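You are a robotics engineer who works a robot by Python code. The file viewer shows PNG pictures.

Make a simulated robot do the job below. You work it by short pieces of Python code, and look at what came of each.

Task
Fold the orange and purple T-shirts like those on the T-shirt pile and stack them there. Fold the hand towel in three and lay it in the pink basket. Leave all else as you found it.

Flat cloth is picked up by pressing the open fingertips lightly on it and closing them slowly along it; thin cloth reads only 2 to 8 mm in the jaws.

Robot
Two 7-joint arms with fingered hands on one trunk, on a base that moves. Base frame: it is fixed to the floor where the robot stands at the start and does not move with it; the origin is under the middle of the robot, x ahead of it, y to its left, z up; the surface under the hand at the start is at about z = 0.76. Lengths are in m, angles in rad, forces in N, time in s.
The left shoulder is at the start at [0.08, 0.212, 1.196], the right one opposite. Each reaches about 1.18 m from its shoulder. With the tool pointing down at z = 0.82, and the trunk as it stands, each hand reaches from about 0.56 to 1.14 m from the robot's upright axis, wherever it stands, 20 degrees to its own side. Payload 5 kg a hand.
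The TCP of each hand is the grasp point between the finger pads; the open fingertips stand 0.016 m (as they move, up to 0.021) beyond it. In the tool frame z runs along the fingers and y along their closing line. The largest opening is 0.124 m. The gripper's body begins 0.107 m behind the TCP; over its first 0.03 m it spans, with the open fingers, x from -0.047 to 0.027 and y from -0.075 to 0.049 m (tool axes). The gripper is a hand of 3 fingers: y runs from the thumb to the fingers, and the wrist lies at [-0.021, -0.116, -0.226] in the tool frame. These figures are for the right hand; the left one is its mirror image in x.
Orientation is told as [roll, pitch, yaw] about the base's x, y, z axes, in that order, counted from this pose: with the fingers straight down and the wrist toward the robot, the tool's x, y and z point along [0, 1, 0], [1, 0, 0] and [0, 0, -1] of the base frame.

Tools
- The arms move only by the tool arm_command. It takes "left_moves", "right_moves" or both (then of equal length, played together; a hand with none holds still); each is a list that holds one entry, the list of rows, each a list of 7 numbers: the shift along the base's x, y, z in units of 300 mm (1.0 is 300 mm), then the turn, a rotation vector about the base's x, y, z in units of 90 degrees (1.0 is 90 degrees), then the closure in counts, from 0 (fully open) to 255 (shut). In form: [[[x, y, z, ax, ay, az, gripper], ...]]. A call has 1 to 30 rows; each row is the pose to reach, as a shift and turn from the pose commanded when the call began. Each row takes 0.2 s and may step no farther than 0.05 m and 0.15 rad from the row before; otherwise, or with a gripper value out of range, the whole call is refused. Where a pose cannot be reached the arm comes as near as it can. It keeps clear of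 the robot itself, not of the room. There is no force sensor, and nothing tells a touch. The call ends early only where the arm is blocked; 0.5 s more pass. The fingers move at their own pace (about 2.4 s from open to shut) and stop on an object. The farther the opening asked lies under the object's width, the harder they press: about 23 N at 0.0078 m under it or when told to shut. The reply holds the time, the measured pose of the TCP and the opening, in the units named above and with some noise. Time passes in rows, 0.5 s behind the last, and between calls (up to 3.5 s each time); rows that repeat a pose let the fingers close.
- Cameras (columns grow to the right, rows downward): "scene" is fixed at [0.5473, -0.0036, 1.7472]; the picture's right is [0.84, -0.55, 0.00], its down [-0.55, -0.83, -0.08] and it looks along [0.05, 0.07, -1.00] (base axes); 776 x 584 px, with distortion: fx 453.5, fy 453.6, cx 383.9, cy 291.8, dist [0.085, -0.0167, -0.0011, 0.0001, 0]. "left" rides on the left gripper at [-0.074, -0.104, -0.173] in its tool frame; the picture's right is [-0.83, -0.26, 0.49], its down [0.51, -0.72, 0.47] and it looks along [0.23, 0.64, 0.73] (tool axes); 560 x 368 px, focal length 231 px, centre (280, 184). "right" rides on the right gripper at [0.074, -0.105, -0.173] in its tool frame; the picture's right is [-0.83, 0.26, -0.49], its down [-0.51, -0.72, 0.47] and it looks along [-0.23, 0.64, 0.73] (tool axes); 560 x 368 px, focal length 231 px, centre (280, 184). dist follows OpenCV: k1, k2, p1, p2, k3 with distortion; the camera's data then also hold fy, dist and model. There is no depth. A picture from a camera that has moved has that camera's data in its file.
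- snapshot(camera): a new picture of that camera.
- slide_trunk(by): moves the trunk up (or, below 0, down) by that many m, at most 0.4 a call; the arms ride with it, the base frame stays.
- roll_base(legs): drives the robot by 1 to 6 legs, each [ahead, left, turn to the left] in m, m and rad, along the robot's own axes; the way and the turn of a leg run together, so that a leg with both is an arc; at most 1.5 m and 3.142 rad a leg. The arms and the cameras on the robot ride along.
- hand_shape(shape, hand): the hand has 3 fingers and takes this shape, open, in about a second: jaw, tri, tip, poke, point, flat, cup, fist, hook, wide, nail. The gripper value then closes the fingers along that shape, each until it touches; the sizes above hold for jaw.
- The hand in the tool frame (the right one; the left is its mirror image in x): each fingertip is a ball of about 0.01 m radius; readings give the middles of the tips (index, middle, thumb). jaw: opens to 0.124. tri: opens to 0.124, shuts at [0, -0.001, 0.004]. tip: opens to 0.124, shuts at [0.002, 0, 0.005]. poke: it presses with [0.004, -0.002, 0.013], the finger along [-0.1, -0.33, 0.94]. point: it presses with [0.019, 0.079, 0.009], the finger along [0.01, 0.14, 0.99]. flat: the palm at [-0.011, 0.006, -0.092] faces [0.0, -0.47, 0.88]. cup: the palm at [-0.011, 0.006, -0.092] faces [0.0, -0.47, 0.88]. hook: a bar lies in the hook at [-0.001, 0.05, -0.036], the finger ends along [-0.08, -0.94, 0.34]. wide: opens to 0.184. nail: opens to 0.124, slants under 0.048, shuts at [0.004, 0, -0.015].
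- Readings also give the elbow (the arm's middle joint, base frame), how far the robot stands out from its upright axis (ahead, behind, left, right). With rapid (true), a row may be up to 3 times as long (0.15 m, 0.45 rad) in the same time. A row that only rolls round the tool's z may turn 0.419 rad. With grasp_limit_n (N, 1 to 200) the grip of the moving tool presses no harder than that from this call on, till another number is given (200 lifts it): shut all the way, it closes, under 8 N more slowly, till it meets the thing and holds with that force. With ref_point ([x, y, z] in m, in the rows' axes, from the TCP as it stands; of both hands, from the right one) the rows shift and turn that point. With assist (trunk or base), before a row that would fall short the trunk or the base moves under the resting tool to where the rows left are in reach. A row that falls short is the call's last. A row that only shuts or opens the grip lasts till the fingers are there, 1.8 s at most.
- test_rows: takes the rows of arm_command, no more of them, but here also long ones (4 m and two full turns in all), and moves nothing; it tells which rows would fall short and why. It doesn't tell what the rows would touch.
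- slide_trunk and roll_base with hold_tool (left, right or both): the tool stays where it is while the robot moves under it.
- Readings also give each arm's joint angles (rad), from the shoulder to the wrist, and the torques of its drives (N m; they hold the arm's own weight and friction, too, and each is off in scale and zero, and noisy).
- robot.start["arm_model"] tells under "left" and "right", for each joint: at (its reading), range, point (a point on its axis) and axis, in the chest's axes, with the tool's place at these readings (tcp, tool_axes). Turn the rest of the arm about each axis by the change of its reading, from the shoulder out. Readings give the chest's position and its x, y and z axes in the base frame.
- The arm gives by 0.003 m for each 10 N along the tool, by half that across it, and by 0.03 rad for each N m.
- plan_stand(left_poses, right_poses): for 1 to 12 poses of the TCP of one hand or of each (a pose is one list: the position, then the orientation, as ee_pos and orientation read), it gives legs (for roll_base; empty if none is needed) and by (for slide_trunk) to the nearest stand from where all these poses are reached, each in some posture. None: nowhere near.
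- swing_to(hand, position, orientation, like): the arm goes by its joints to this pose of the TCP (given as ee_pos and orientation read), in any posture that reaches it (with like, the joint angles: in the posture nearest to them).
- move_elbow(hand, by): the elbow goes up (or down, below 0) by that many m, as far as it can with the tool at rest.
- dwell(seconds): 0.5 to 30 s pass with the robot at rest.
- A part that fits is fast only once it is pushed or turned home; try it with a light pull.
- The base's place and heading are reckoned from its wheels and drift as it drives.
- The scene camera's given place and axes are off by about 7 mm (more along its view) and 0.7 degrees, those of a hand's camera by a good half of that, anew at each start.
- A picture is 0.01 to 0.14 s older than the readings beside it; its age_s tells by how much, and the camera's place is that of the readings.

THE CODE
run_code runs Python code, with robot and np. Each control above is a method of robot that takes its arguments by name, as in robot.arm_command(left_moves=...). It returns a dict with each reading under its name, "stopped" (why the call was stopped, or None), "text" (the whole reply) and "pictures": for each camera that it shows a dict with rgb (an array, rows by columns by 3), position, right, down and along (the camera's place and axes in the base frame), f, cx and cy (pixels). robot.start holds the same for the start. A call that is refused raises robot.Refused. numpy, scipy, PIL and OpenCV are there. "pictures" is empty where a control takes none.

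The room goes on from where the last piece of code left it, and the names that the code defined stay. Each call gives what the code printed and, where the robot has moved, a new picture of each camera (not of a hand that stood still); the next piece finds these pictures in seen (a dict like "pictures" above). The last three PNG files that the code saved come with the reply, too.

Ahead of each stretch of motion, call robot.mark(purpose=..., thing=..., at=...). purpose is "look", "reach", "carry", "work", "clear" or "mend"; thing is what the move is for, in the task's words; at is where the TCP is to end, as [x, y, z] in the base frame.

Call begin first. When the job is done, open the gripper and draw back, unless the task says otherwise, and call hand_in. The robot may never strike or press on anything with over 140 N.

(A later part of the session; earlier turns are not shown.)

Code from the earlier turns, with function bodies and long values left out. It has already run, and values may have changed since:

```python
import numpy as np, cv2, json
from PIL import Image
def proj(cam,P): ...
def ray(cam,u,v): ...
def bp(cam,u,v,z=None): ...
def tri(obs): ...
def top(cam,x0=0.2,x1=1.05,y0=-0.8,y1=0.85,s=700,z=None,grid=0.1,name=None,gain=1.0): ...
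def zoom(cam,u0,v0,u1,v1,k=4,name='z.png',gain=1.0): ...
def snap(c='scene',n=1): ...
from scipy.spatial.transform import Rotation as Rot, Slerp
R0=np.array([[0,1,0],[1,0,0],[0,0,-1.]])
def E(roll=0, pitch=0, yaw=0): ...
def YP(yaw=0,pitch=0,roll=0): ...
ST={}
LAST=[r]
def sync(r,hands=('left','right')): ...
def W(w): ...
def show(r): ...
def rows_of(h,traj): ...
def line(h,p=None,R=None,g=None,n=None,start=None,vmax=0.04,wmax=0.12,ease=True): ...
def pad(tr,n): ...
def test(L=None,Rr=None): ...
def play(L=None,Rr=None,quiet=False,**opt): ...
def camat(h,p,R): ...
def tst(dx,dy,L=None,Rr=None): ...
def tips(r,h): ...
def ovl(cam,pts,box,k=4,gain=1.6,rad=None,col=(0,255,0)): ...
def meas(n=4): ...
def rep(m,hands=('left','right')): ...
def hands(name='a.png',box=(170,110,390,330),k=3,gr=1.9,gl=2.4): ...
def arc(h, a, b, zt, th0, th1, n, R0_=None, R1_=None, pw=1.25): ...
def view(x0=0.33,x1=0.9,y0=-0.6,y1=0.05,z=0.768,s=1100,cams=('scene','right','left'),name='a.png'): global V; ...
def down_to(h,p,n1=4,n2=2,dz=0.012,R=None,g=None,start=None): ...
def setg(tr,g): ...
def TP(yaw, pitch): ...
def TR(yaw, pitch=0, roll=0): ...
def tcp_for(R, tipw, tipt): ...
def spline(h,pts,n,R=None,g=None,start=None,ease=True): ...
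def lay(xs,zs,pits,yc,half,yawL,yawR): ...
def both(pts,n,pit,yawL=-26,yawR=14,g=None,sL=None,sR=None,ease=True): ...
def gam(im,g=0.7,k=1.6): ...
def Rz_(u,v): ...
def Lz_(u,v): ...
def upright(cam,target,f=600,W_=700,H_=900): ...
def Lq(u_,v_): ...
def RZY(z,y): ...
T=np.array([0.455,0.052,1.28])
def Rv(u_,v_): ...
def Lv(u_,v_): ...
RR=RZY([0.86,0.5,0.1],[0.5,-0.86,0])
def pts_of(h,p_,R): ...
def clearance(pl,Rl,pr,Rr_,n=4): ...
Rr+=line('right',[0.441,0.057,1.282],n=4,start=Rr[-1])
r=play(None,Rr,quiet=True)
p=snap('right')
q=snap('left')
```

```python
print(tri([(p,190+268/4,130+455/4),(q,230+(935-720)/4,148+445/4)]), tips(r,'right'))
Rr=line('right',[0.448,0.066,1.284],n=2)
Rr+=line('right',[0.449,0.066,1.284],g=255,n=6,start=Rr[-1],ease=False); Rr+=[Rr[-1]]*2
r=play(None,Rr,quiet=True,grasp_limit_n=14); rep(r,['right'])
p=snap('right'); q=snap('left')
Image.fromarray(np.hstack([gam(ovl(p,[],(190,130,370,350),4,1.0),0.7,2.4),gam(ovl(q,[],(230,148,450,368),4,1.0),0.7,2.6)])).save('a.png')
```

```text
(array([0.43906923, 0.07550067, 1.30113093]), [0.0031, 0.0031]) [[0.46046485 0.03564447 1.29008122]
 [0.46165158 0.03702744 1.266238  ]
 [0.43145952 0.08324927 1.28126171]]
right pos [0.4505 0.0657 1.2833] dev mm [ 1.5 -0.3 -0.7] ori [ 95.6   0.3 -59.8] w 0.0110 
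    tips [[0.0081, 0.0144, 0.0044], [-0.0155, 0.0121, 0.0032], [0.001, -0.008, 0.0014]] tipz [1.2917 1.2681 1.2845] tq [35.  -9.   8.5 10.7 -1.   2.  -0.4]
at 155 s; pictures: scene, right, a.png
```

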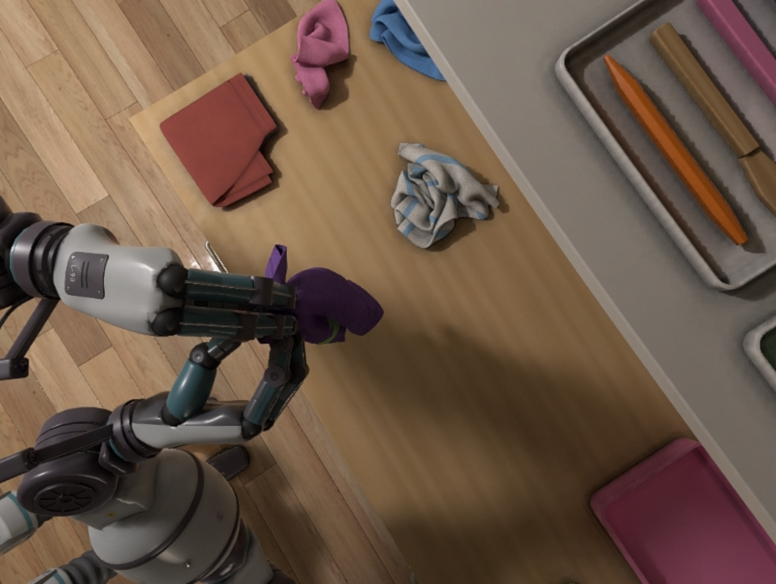

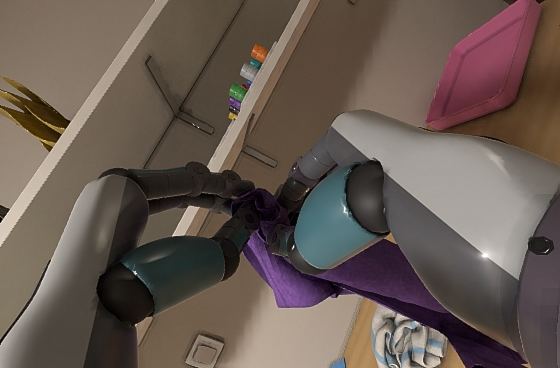

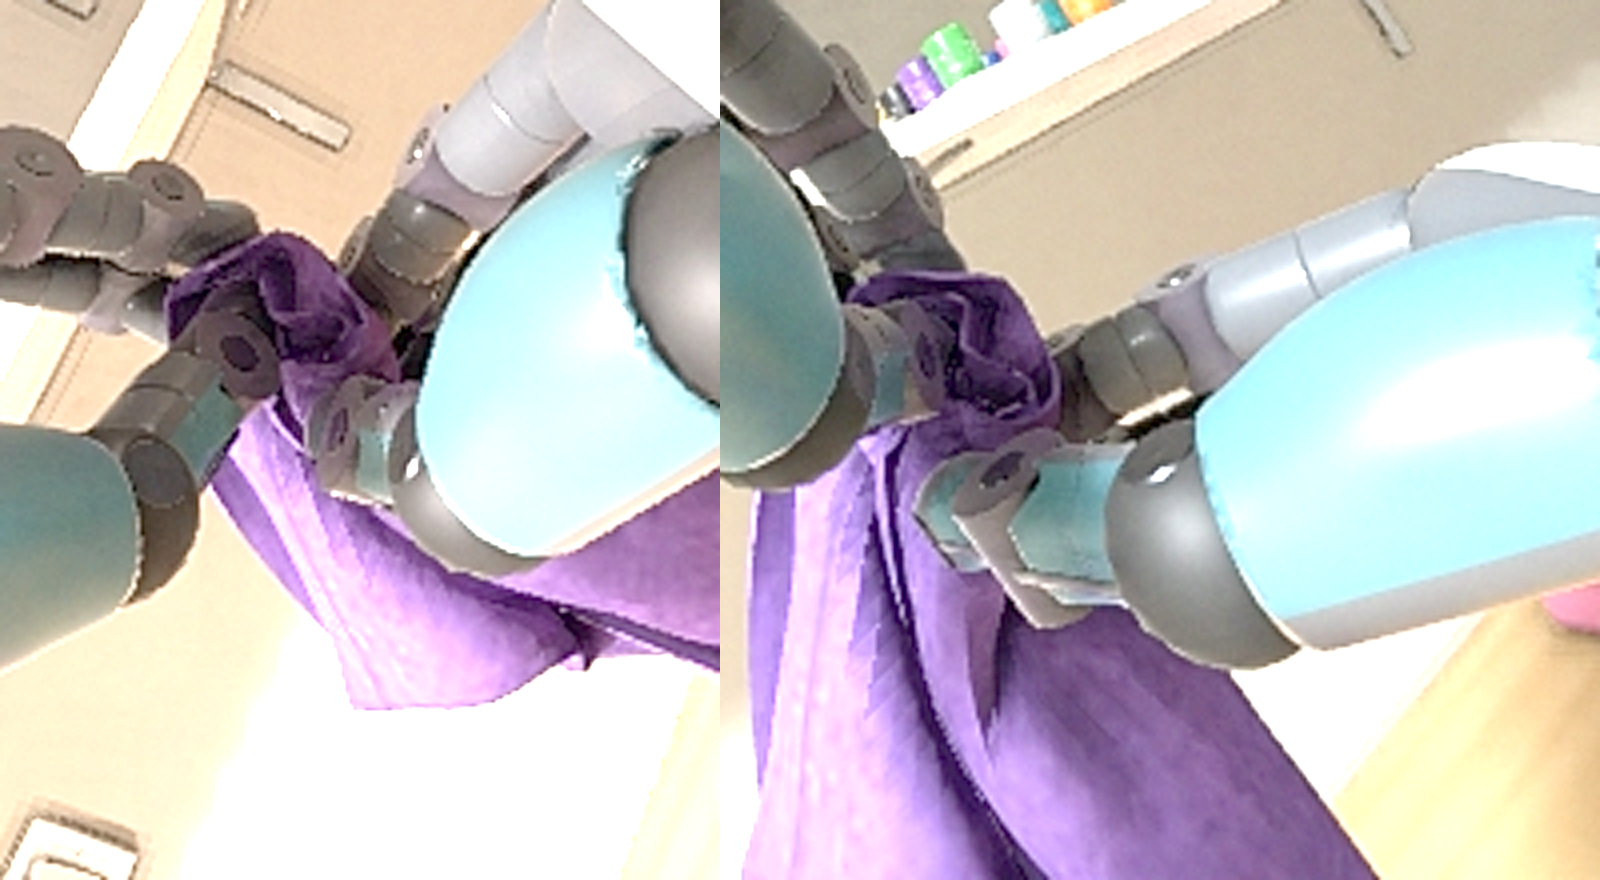

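```python
robot.mark(purpose='reach',thing='purple T-shirt',at=[0.40,0.16,1.17])
pl=ST['left']['p'].copy()
L=line('left',pl+[0.003,0,0.012],g=W(0.03),n=5,ease=False)
L+=line('left',pl+[-0.025,0.03,0.04],n=2,start=L[-1],ease=False)
r=play(L,None,quiet=True)
L=spline('left',[[0.42,0.15,1.33],[0.40,0.18,1.25],[0.40,0.16,1.17]],10,R=TP(-35,-55),g=W(0.04))
Rr=line('right',[0.45,0.0,1.30],n=10)
r=play(L,Rr,quiet=True); rep(r)
for i in range(2): robot.snapshot(camera='left')
p=snap('right'); q=snap('left'); s_=snap('scene')
u2=upright(q,[0.46,0.0,1.08],f=750,W_=700,H_=1100)
Image.fromarray(gam(u2['rgb'],0.7,2.8)).save('a.png')
```

```text
left pos [0.4015 0.1592 1.1705] dev mm [ 1.5 -0.8  0.5] ori [  0.1 -54.9 -35.3] w 0.0406 
    tips [[-0.0081, 0.0295, 0.0049], [0.0163, 0.029, 0.0054], [0.0003, -0.03, 0.0028]] tipz [1.1918 1.1911 1.1443] tq [20.  14.6 13.   4.1 -0.4  0.4  0.3]
right pos [0.4505 0.0015 1.2984] dev mm [ 0.5  1.5 -1.6] ori [ 95.6   0.2 -59.7] w 0.0106 
    tips [[0.0096, 0.0114, 0.004], [-0.0153, 0.0112, 0.0028], [0.001, -0.008, 0.0014]] tipz [1.3083 1.2834 1.2996] tq [33.9 -3.8  9.4  9.1 -1.3  1.5 -0.3]
at 160 s; pictures: scene, right, left, a.png
```

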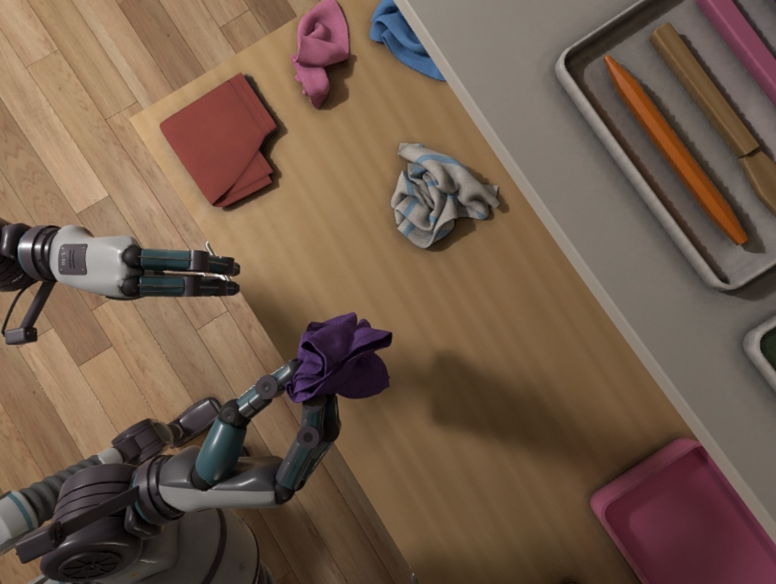

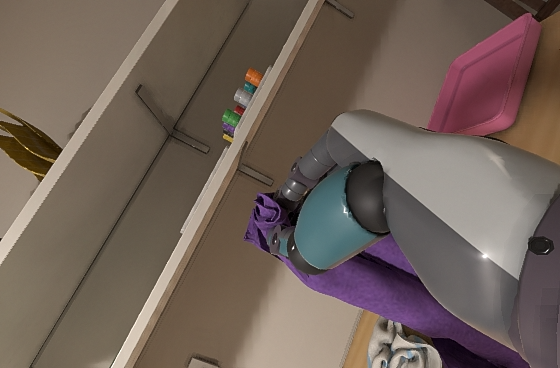

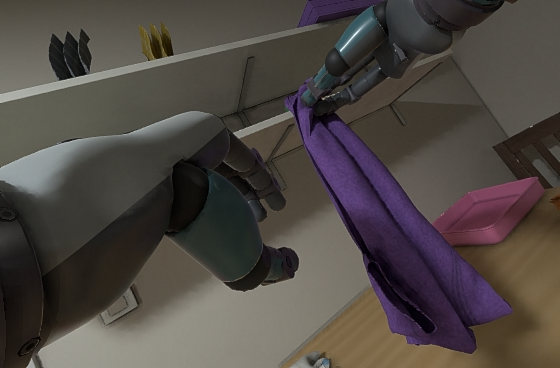

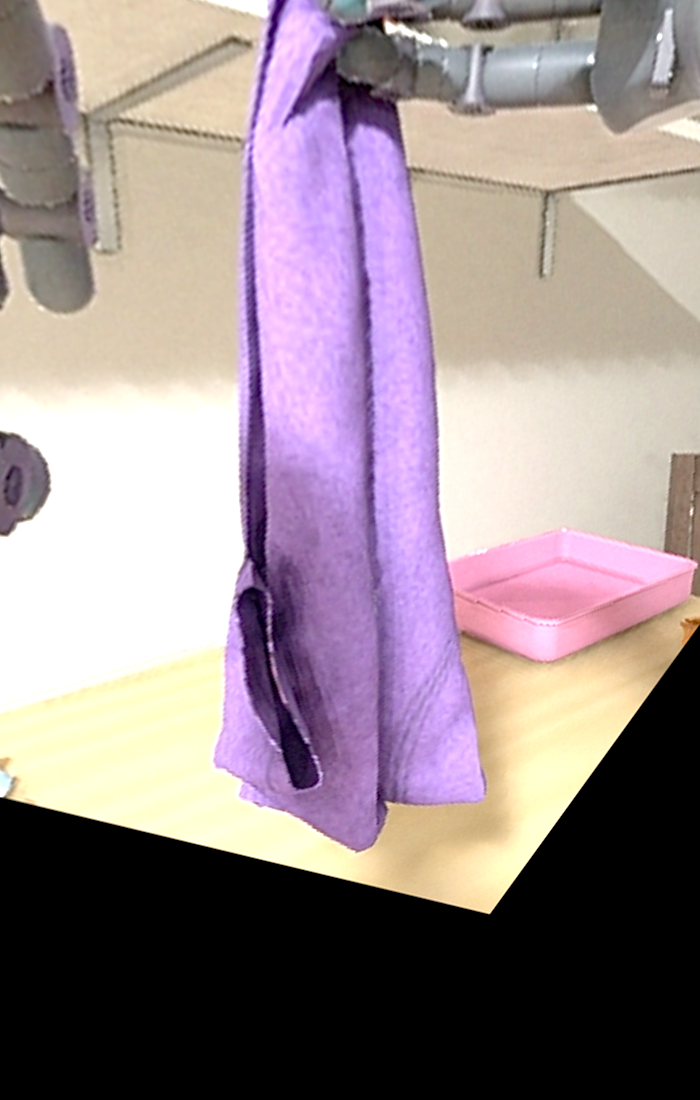

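```python
Image.fromarray(gam(zoom(s_,270,295,410,420,7,None),0.65,2.6)).save('a.png')
Image.fromarray(gam(zoom(p,225,175,325,290,8,None),0.65,2.4)).save('b.png')
for a in (50,70,90):
    RR=Rot.from_euler('z',a,degrees=True)*ST['right']['R']
    print(a); test(None,[(np.array([0.42,-0.02,1.32]),RR,255)])
```

```text
50
every row is in reach
right fingertips at the last pose, as now bent (base frame): [[0.434, -0.019, 1.329], [0.433, -0.017, 1.305], [0.414, -0.018, 1.321]]
70
every row is in reach
right fingertips at the last pose, as now bent (base frame): [[0.433, -0.015, 1.329], [0.431, -0.014, 1.305], [0.413, -0.02, 1.321]]
90
every row is in reach
right fingertips at the last pose, as now bent (base frame): [[0.43, -0.011, 1.329], [0.429, -0.01, 1.305], [0.414, -0.023, 1.321]]
at 161 s; pictures: scene, a.png, b.png
```

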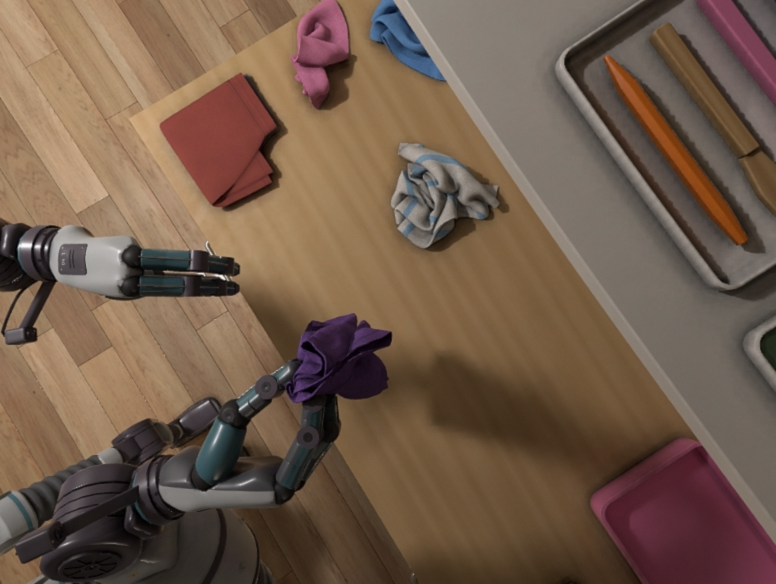

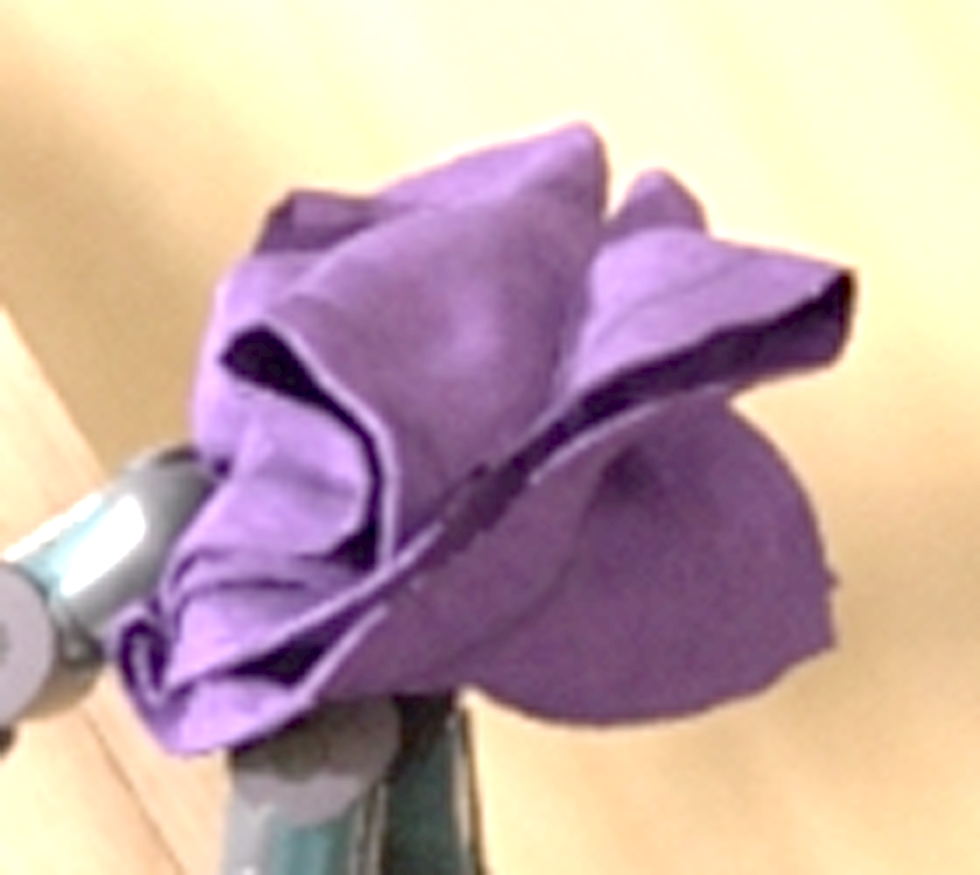

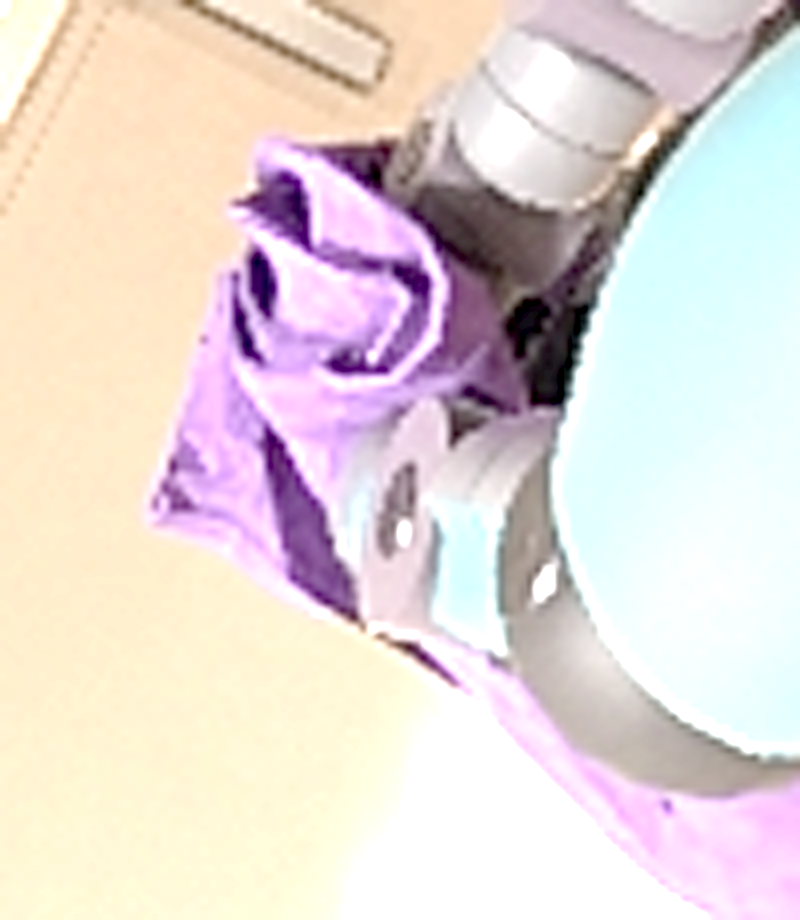

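```python
robot.mark(purpose='work',thing='purple T-shirt',at=[0.44,-0.04,1.33])
RR=Rot.from_euler('z',90,degrees=True)*ST['right']['R']
r=play(None,line('right',[0.44,-0.04,1.33],RR,n=15),quiet=True); show(r)
for i in range(3): robot.snapshot(camera='left')
p=snap('right'); q=snap('left'); s_=snap('scene')
u2=upright(q,[0.44,-0.02,1.10],f=750,W_=700,H_=1100)
Image.fromarray(gam(u2['rgb'],0.7,2.8)).save('a.png')
Image.fromarray(gam(zoom(s_,250,295,410,440,7,None),0.65,2.6)).save('b.png')
```

```text
t 165.4 stopped None
  left [0.4016 0.1589 1.1701] [  0.1 -54.9 -35.2] w 0.0406 cmd [0.4  0.16 1.17] q [0.831, 1.272, -0.625, 2.358, -0.113, -0.328, 1.381] elb [-0.0809, 0.6557, 1.173]
  right [ 0.4403 -0.0391  1.3294] [95.8  0.  30.4] w 0.0102 cmd [ 0.44 -0.04  1.33] q [2.321, 0.86, -2.149, 1.758, 0.677, 0.766, 2.651] elb [0.1315, -0.5673, 1.4132]
at 166 s; pictures: scene, right, a.png, b.png
```

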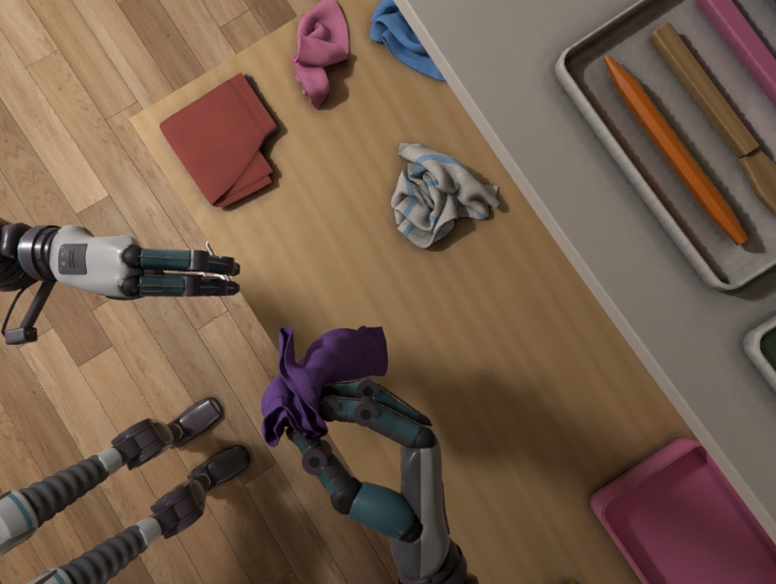

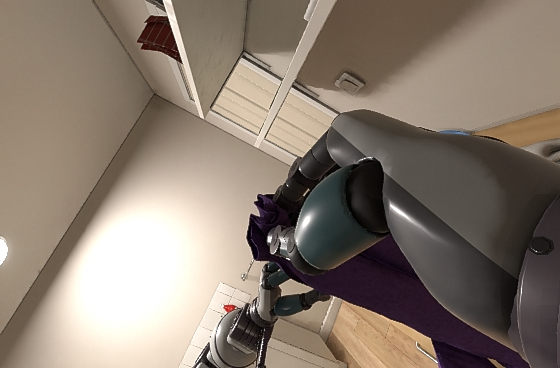

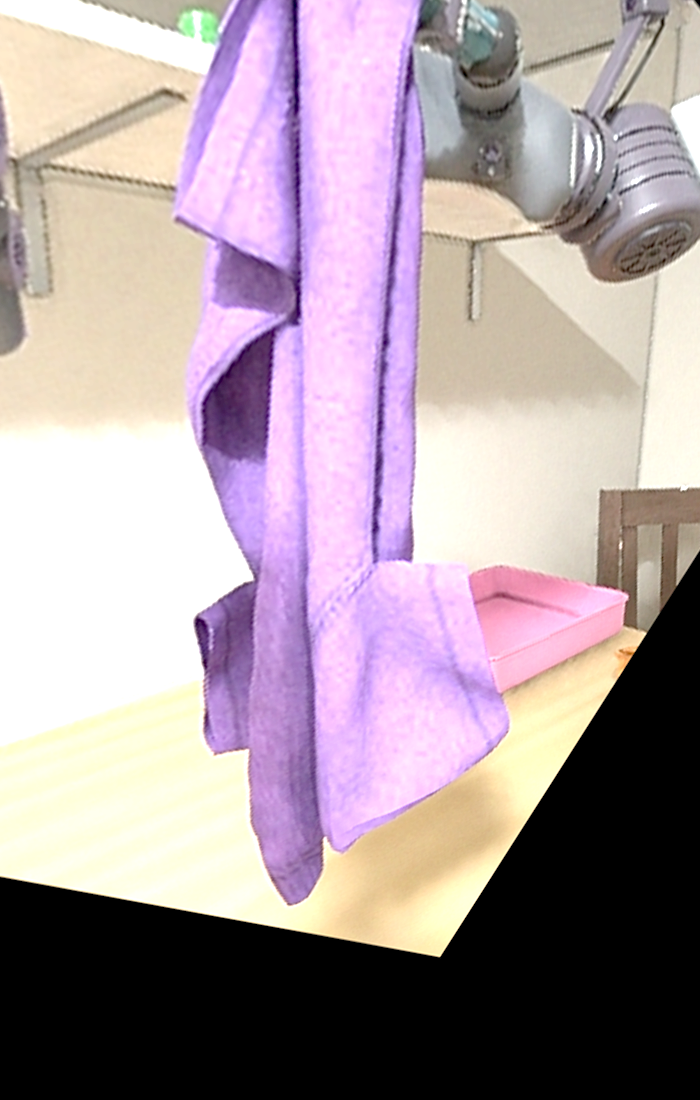

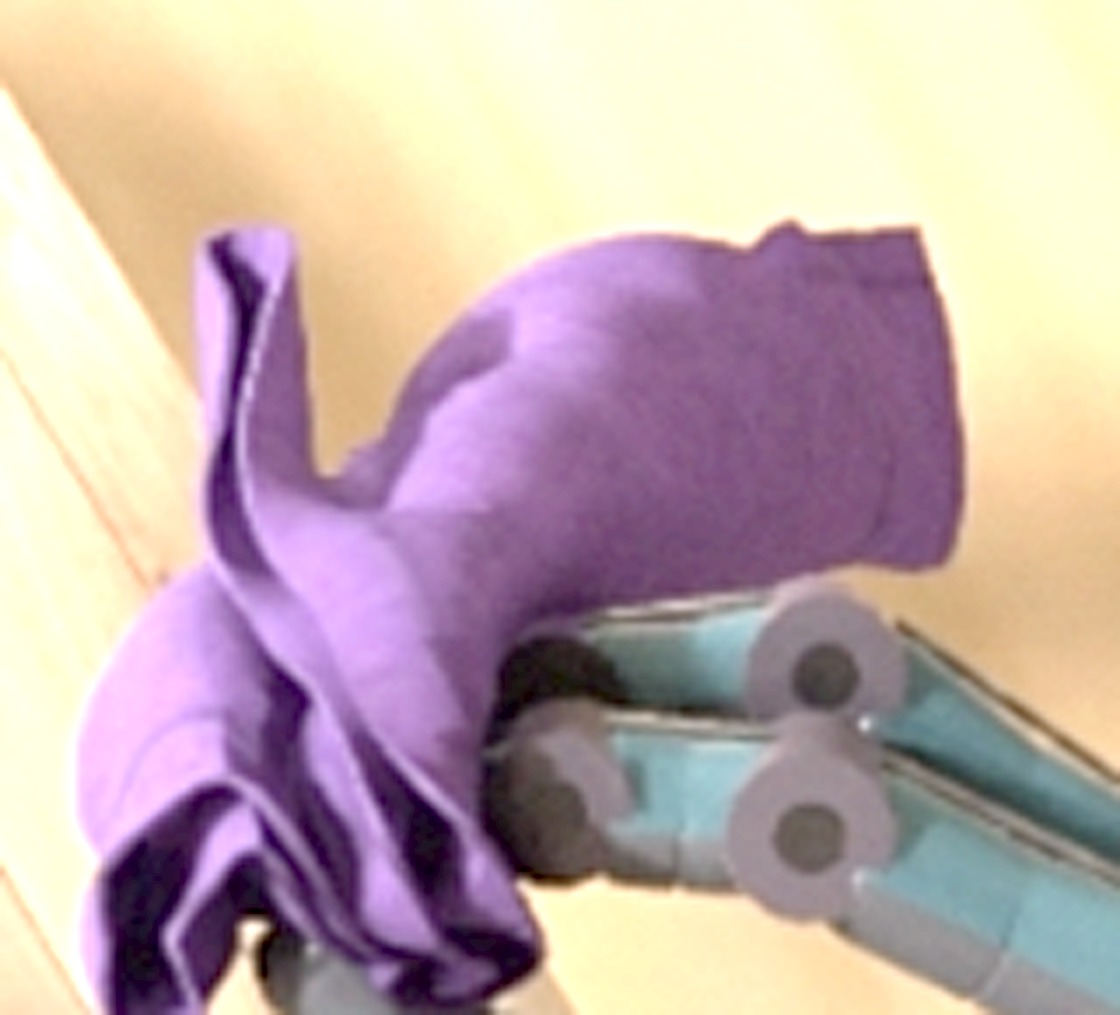

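```python
def Sv(u_,v_): return (s_,250+(u_+.5)/7-.5,295+(v_+.5)/7-.5)
for a,b in [((178,215),(250,228)),((178,215),(215,238)),((178,215),(290,240)),((245,0),(230,520)),((200,400),(480,280)),((195,620),(790,225))]:
    P,e=tri([(u2,*a),Sv(*b)]); print(P.round(4),e)
print(tips(LAST[0],'right'))
Image.fromarray(ovl(s_,tips(LAST[0],'right'),(250,330,410,480),5,1.8,0.009)).save('a.png')
```

```text
[0.4555 0.0568 1.2378] [0.0028, 0.0028]
[0.4502 0.0592 1.2368] [0.0021, 0.0021]
[0.4605 0.0524 1.2389] [0.0017, 0.0017]
[0.4498 0.0203 1.3156] [0.003, 0.003]
[0.4741 0.0365 1.1694] [0.0005, 0.0005]
[0.5216 0.0169 1.0536] [0.0015, 0.0015]
[[ 0.44861453 -0.03074019  1.339355  ]
 [ 0.44777375 -0.02970082  1.31446117]
 [ 0.43210353 -0.04271603  1.33020755]]
at 166 s; pictures: a.png
```

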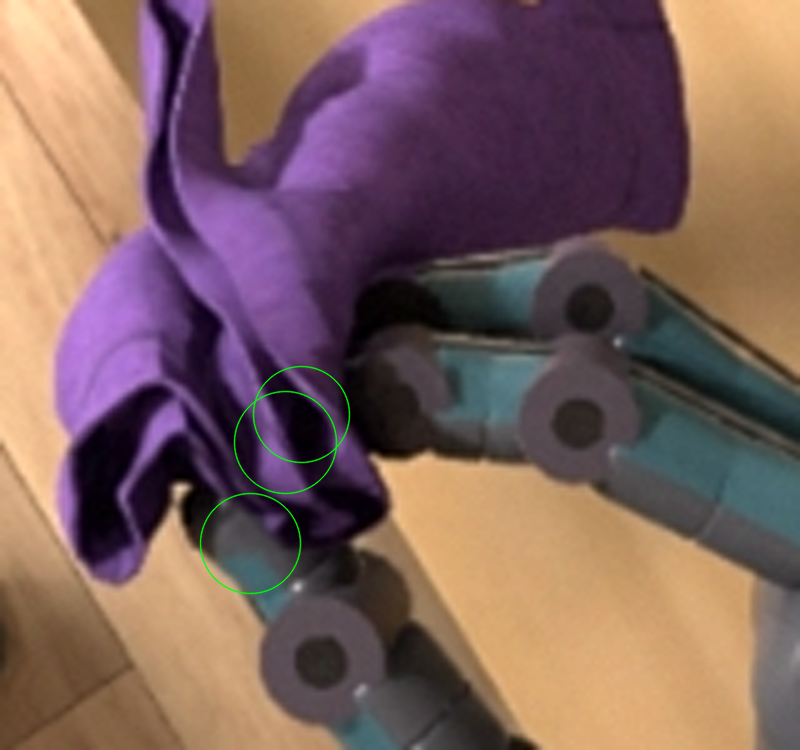

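```python
RL=RZY([-0.03,-0.87,-0.48],[1,-0.08,0])
T=np.array([0.455,0.033,1.248]); zt=(RL.as_matrix()@R0)[:,2]
print(np.degrees((RL*ST['left']['R'].inv()).magnitude()))
robot.mark(purpose='reach',thing='purple T-shirt',at=T.tolist())
L=spline('left',[[0.435,0.135,1.24],T-0.06*zt],12,R=RL,g=W(0.04)); L+=line('left',T,n=4,start=L[-1])
test(L)
r=play(L,None,quiet=True); show(r)
q=snap('left'); s_=snap('scene')
Image.fromarray(np.hstack([gam(ovl(q,[],(210,130,430,350),4,1.0),0.7,2.6),gam(ovl(s_,[],(220,270,366,417),6,1.0),0.7,2.4)[:880]])).save('a.png')
```

```text
73.01001608146353
every row is in reach
left fingertips at the last pose, as now bent (base frame): [[0.484, 0.022, 1.253], [0.485, 0.033, 1.232], [0.426, 0.03, 1.246]]
t 169.7 stopped None
  left [0.4552 0.0305 1.2488] [-61.1  -1.   -2.4] w 0.0406 cmd [0.455 0.033 1.248] q [1.592, 1.005, -1.07, 2.075, 1.318, -0.66, 1.433] elb [0.0919, 0.5901, 1.2227]
  right [ 0.4413 -0.0403  1.3293] [95.8 -0.1 30.3] w 0.0102 cmd [ 0.44 -0.04  1.33] q [2.334, 0.862, -2.147, 1.761, 0.677, 0.761, 2.655] elb [0.1287, -0.5641, 1.4108]
at 170 s; pictures: scene, left, a.png
```

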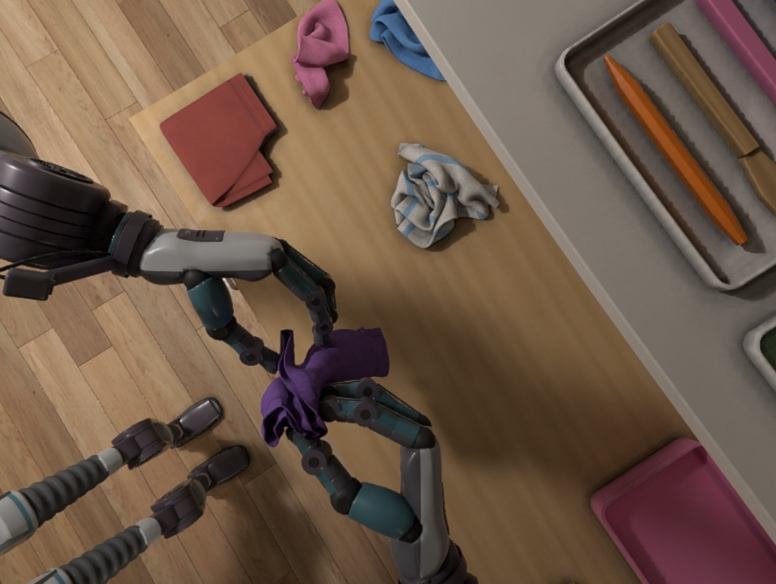

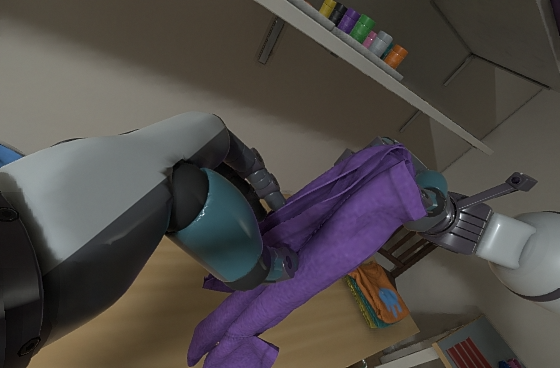

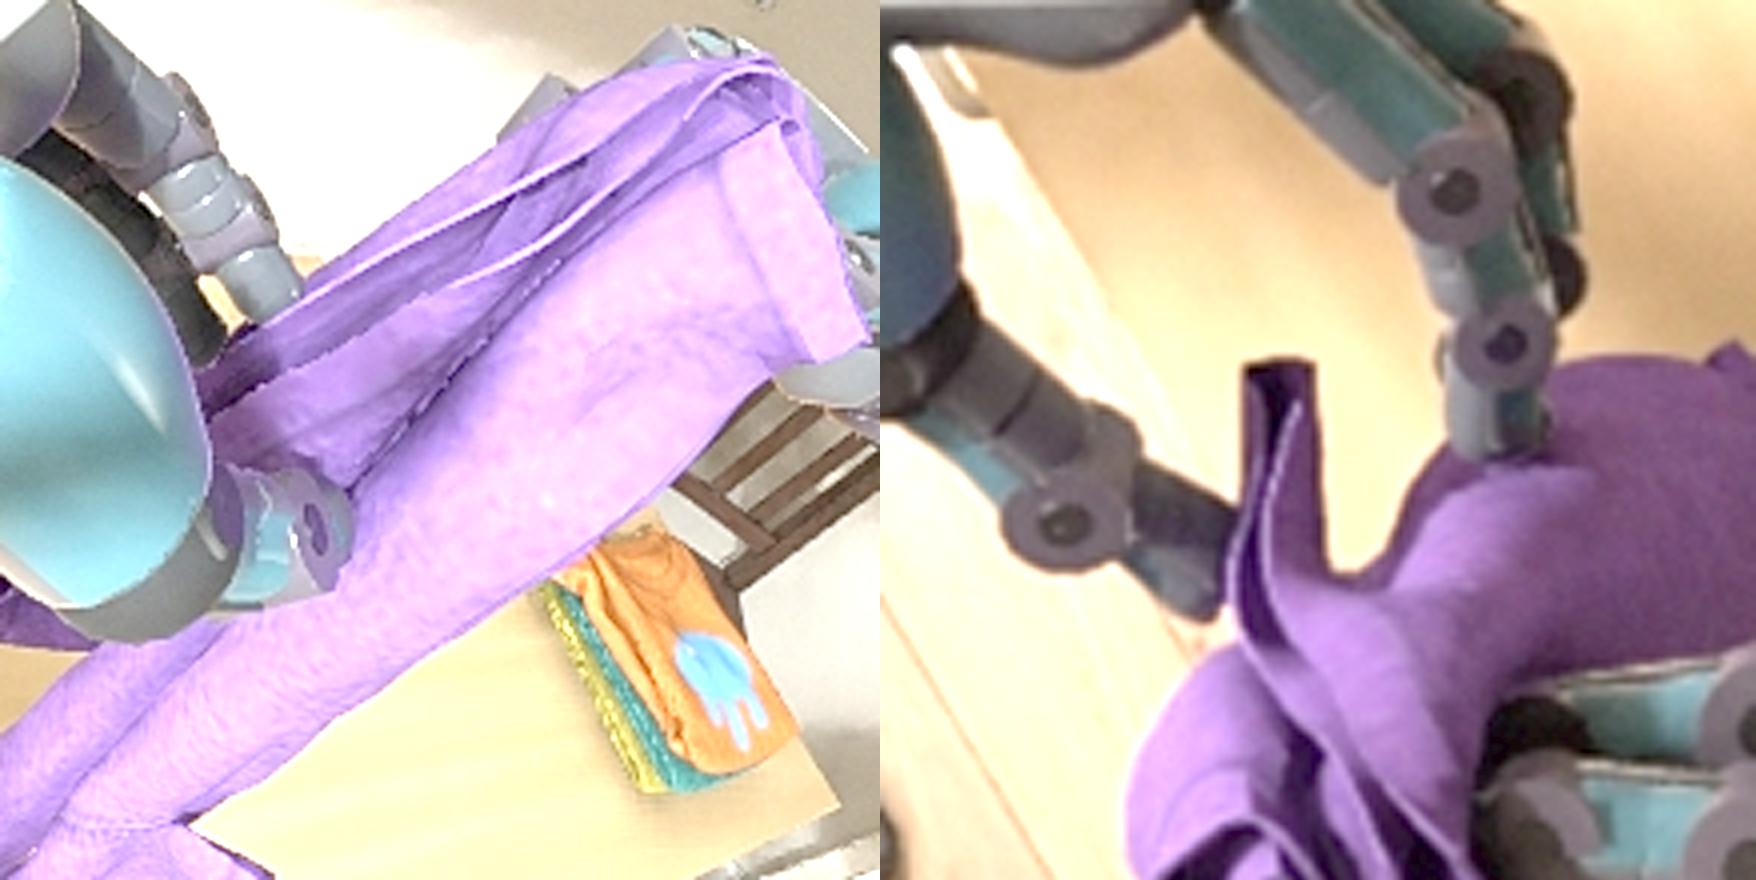

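```python
L=line('left',[0.448,0.034,1.248],g=255,n=6,ease=False); L+=[L[-1]]*2
r=play(L,None,quiet=True,grasp_limit_n=14); rep(r,['left'])
q=snap('left'); s_=snap('scene')
Image.fromarray(np.hstack([gam(ovl(q,[],(210,130,430,350),4,1.0),0.7,2.6),gam(ovl(s_,[],(220,270,366,417),6,1.0),0.7,2.4)[:880]])).save('a.png')
```

```text
left pos [0.4478 0.0328 1.2475] dev mm [-0.2 -1.2 -0.5] ori [-61.1  -1.1  -2.4] w 0.0118 
    tips [[-0.0094, 0.012, 0.0025], [0.0159, 0.0124, 0.003], [-0.0024, -0.0072, 0.0007]] tipz [1.2548 1.2324 1.2491] tq [33.   4.9 15.6  0.4 -0.2  2.   0.1]
at 173 s; pictures: scene, left, a.png
```

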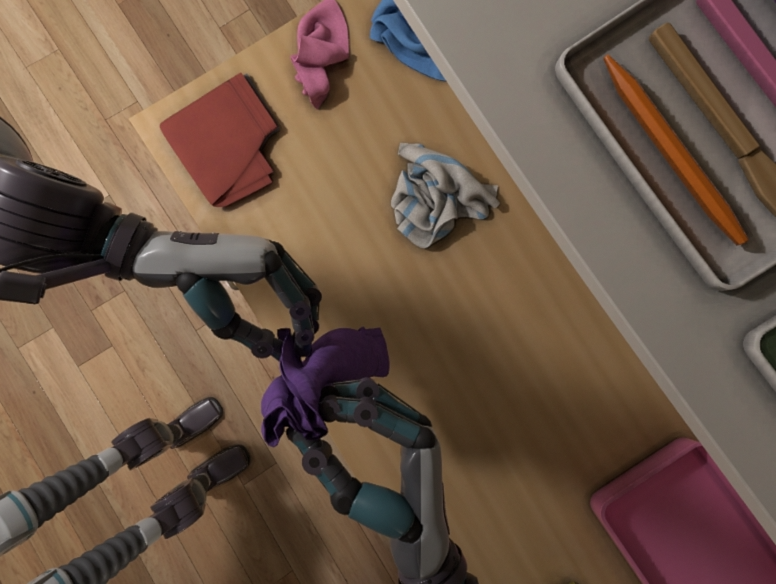

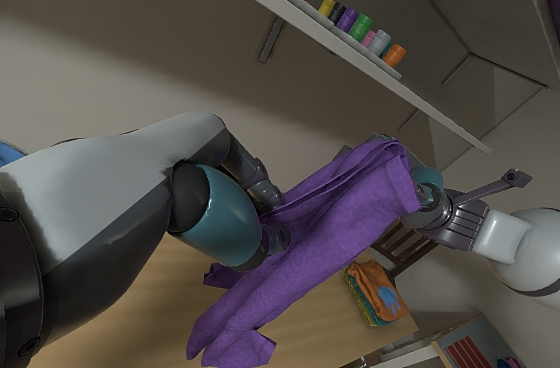

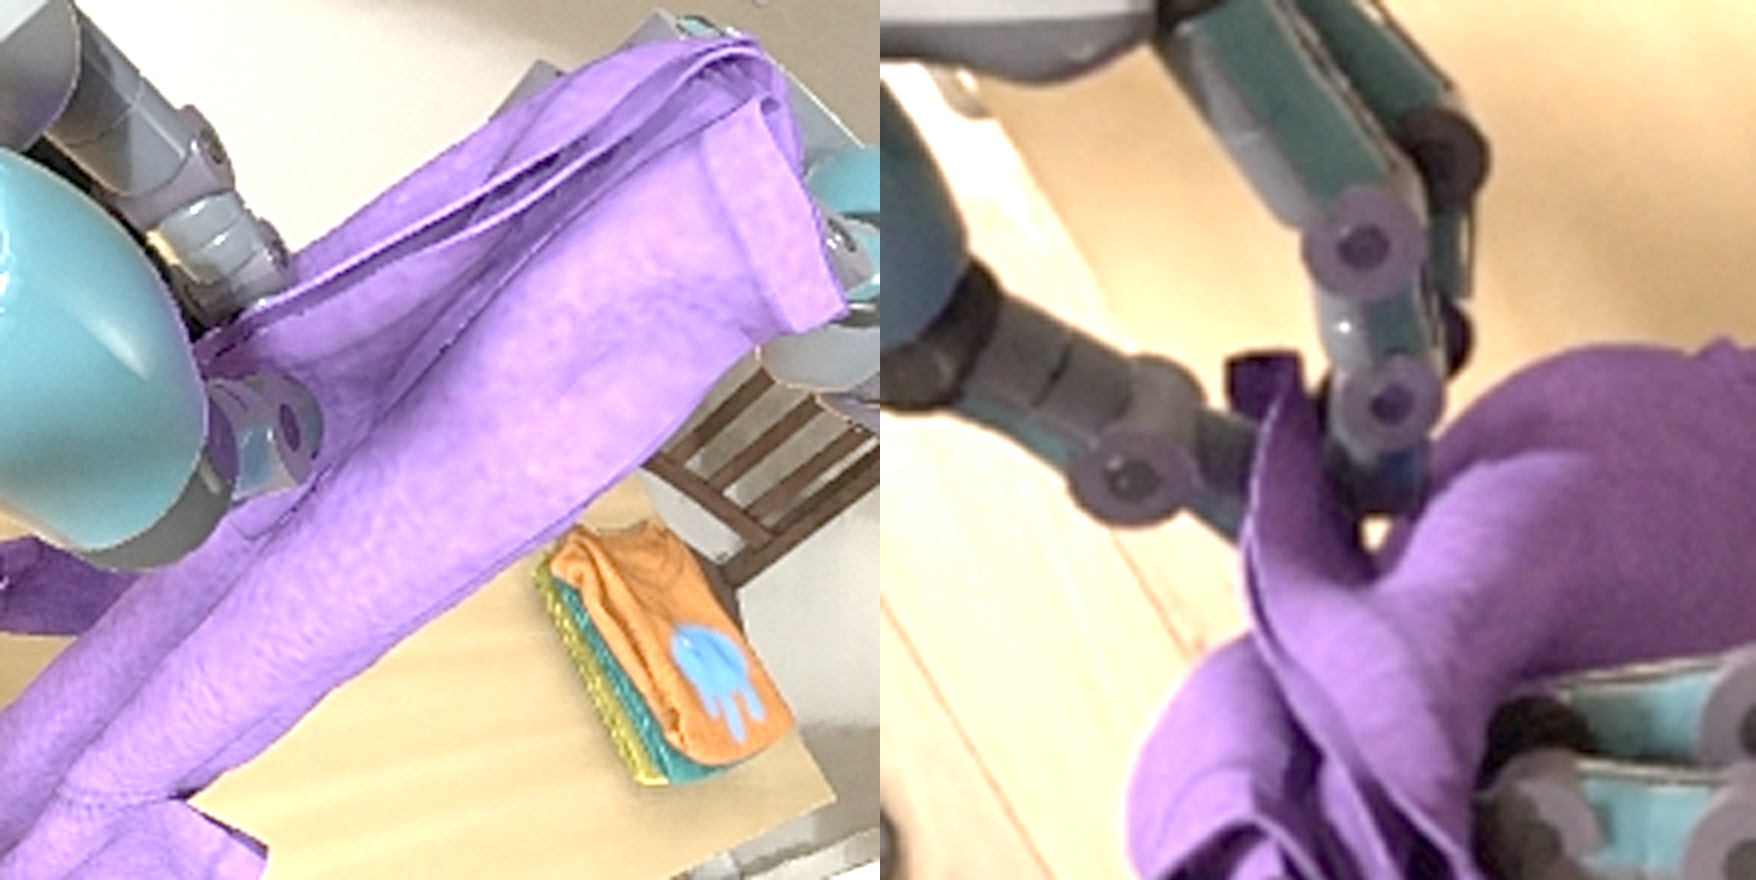

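```python
robot.mark(purpose='work',thing='purple T-shirt',at=[0.45,0.08,1.35])
L=spline('left',[[0.45,0.062,1.29],[0.45,0.072,1.335]],8,R=RZY([0.3,-0.5,-0.8],[0.9,-0.2,0.4]))
Rr=line('right',[0.44,-0.04,1.32],Rot.from_euler('z',-25,degrees=True)*ST['right']['R'],n=8)
r=play(L,Rr,quiet=True)
Rr=line('right',[0.438,-0.05,1.32],g=W(0.045),n=5,ease=False); Rr+=line('right',[0.435,-0.11,1.31],n=3,start=Rr[-1])
L=[(ST['left']['p'],ST['left']['R'],255)]*4; L+=line('left',[0.45,0.08,1.35],n=4,start=L[-1])
r=play(L,Rr,quiet=True); show(r)
```

```text
t 177.1 stopped None
  left [0.4504 0.0774 1.3493] [-26.  -25.8 -11.1] w 0.0041 cmd [0.45 0.08 1.35] q [1.859, 1.016, -1.065, 2.155, 1.11, -0.974, 1.124] elb [0.1029, 0.5917, 1.2995]
  right [ 0.4365 -0.1106  1.31  ] [96.   0.1  5.3] w 0.0428 cmd [ 0.435 -0.11   1.31 ] q [2.105, 1.175, -1.859, 2.046, 0.965, 0.276, 2.232] elb [0.0234, -0.649, 1.33]
at 177 s; pictures: scene, right, left
```

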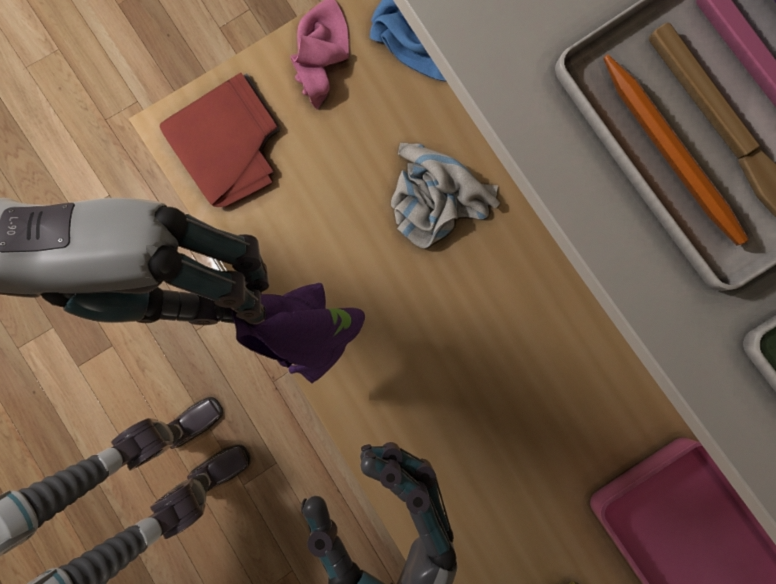

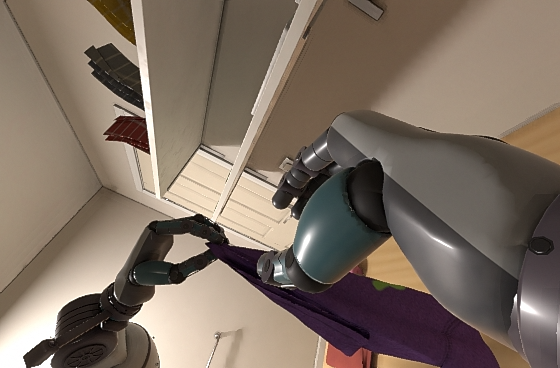

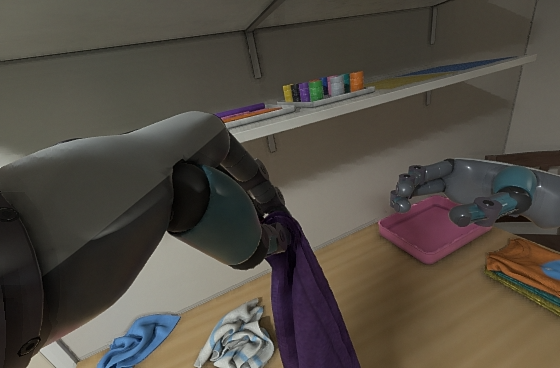

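```python
robot.mark(purpose='reach',thing='purple T-shirt',at=[0.39,-0.10,1.10])
Rr=spline('right',[[0.41,-0.125,1.2],[0.39,-0.10,1.10]],16,R=TP(35,-45),g=W(0.04))
print(np.degrees((TP(35,-45)*ST['right']['R'].inv()).magnitude()))
r=play(None,Rr,quiet=True); show(r)
for i in range(2): robot.snapshot(camera='left')
p=snap('right'); q=snap('left'); s_=snap('scene')
u=upright(p,[0.45,0.07,1.08],f=750,W_=700,H_=1100)
Image.fromarray(gam(u['rgb'],0.7,2.8)).save('a.png')
Image.fromarray(gam(zoom(s_,220,265,380,405,7,None),0.65,2.6)).save('b.png')
```

```text
95.56994879976266
t 180.8 stopped None
  left [0.4506 0.0775 1.3493] [-26.  -25.8 -11.1] w 0.0041 cmd [0.45 0.08 1.35] q [1.859, 1.014, -1.065, 2.155, 1.11, -0.974, 1.124] elb [0.1029, 0.5917, 1.2995]
  right [ 0.3912 -0.0988  1.1004] [  0.  -44.9  35. ] w 0.0408 cmd [ 0.39 -0.1   1.1 ] q [1.429, 1.178, -1.351, 2.375, -0.105, -0.572, 1.417] elb [0.0046, -0.6483, 1.2063]
at 181 s; pictures: scene, right, a.png, b.png
```

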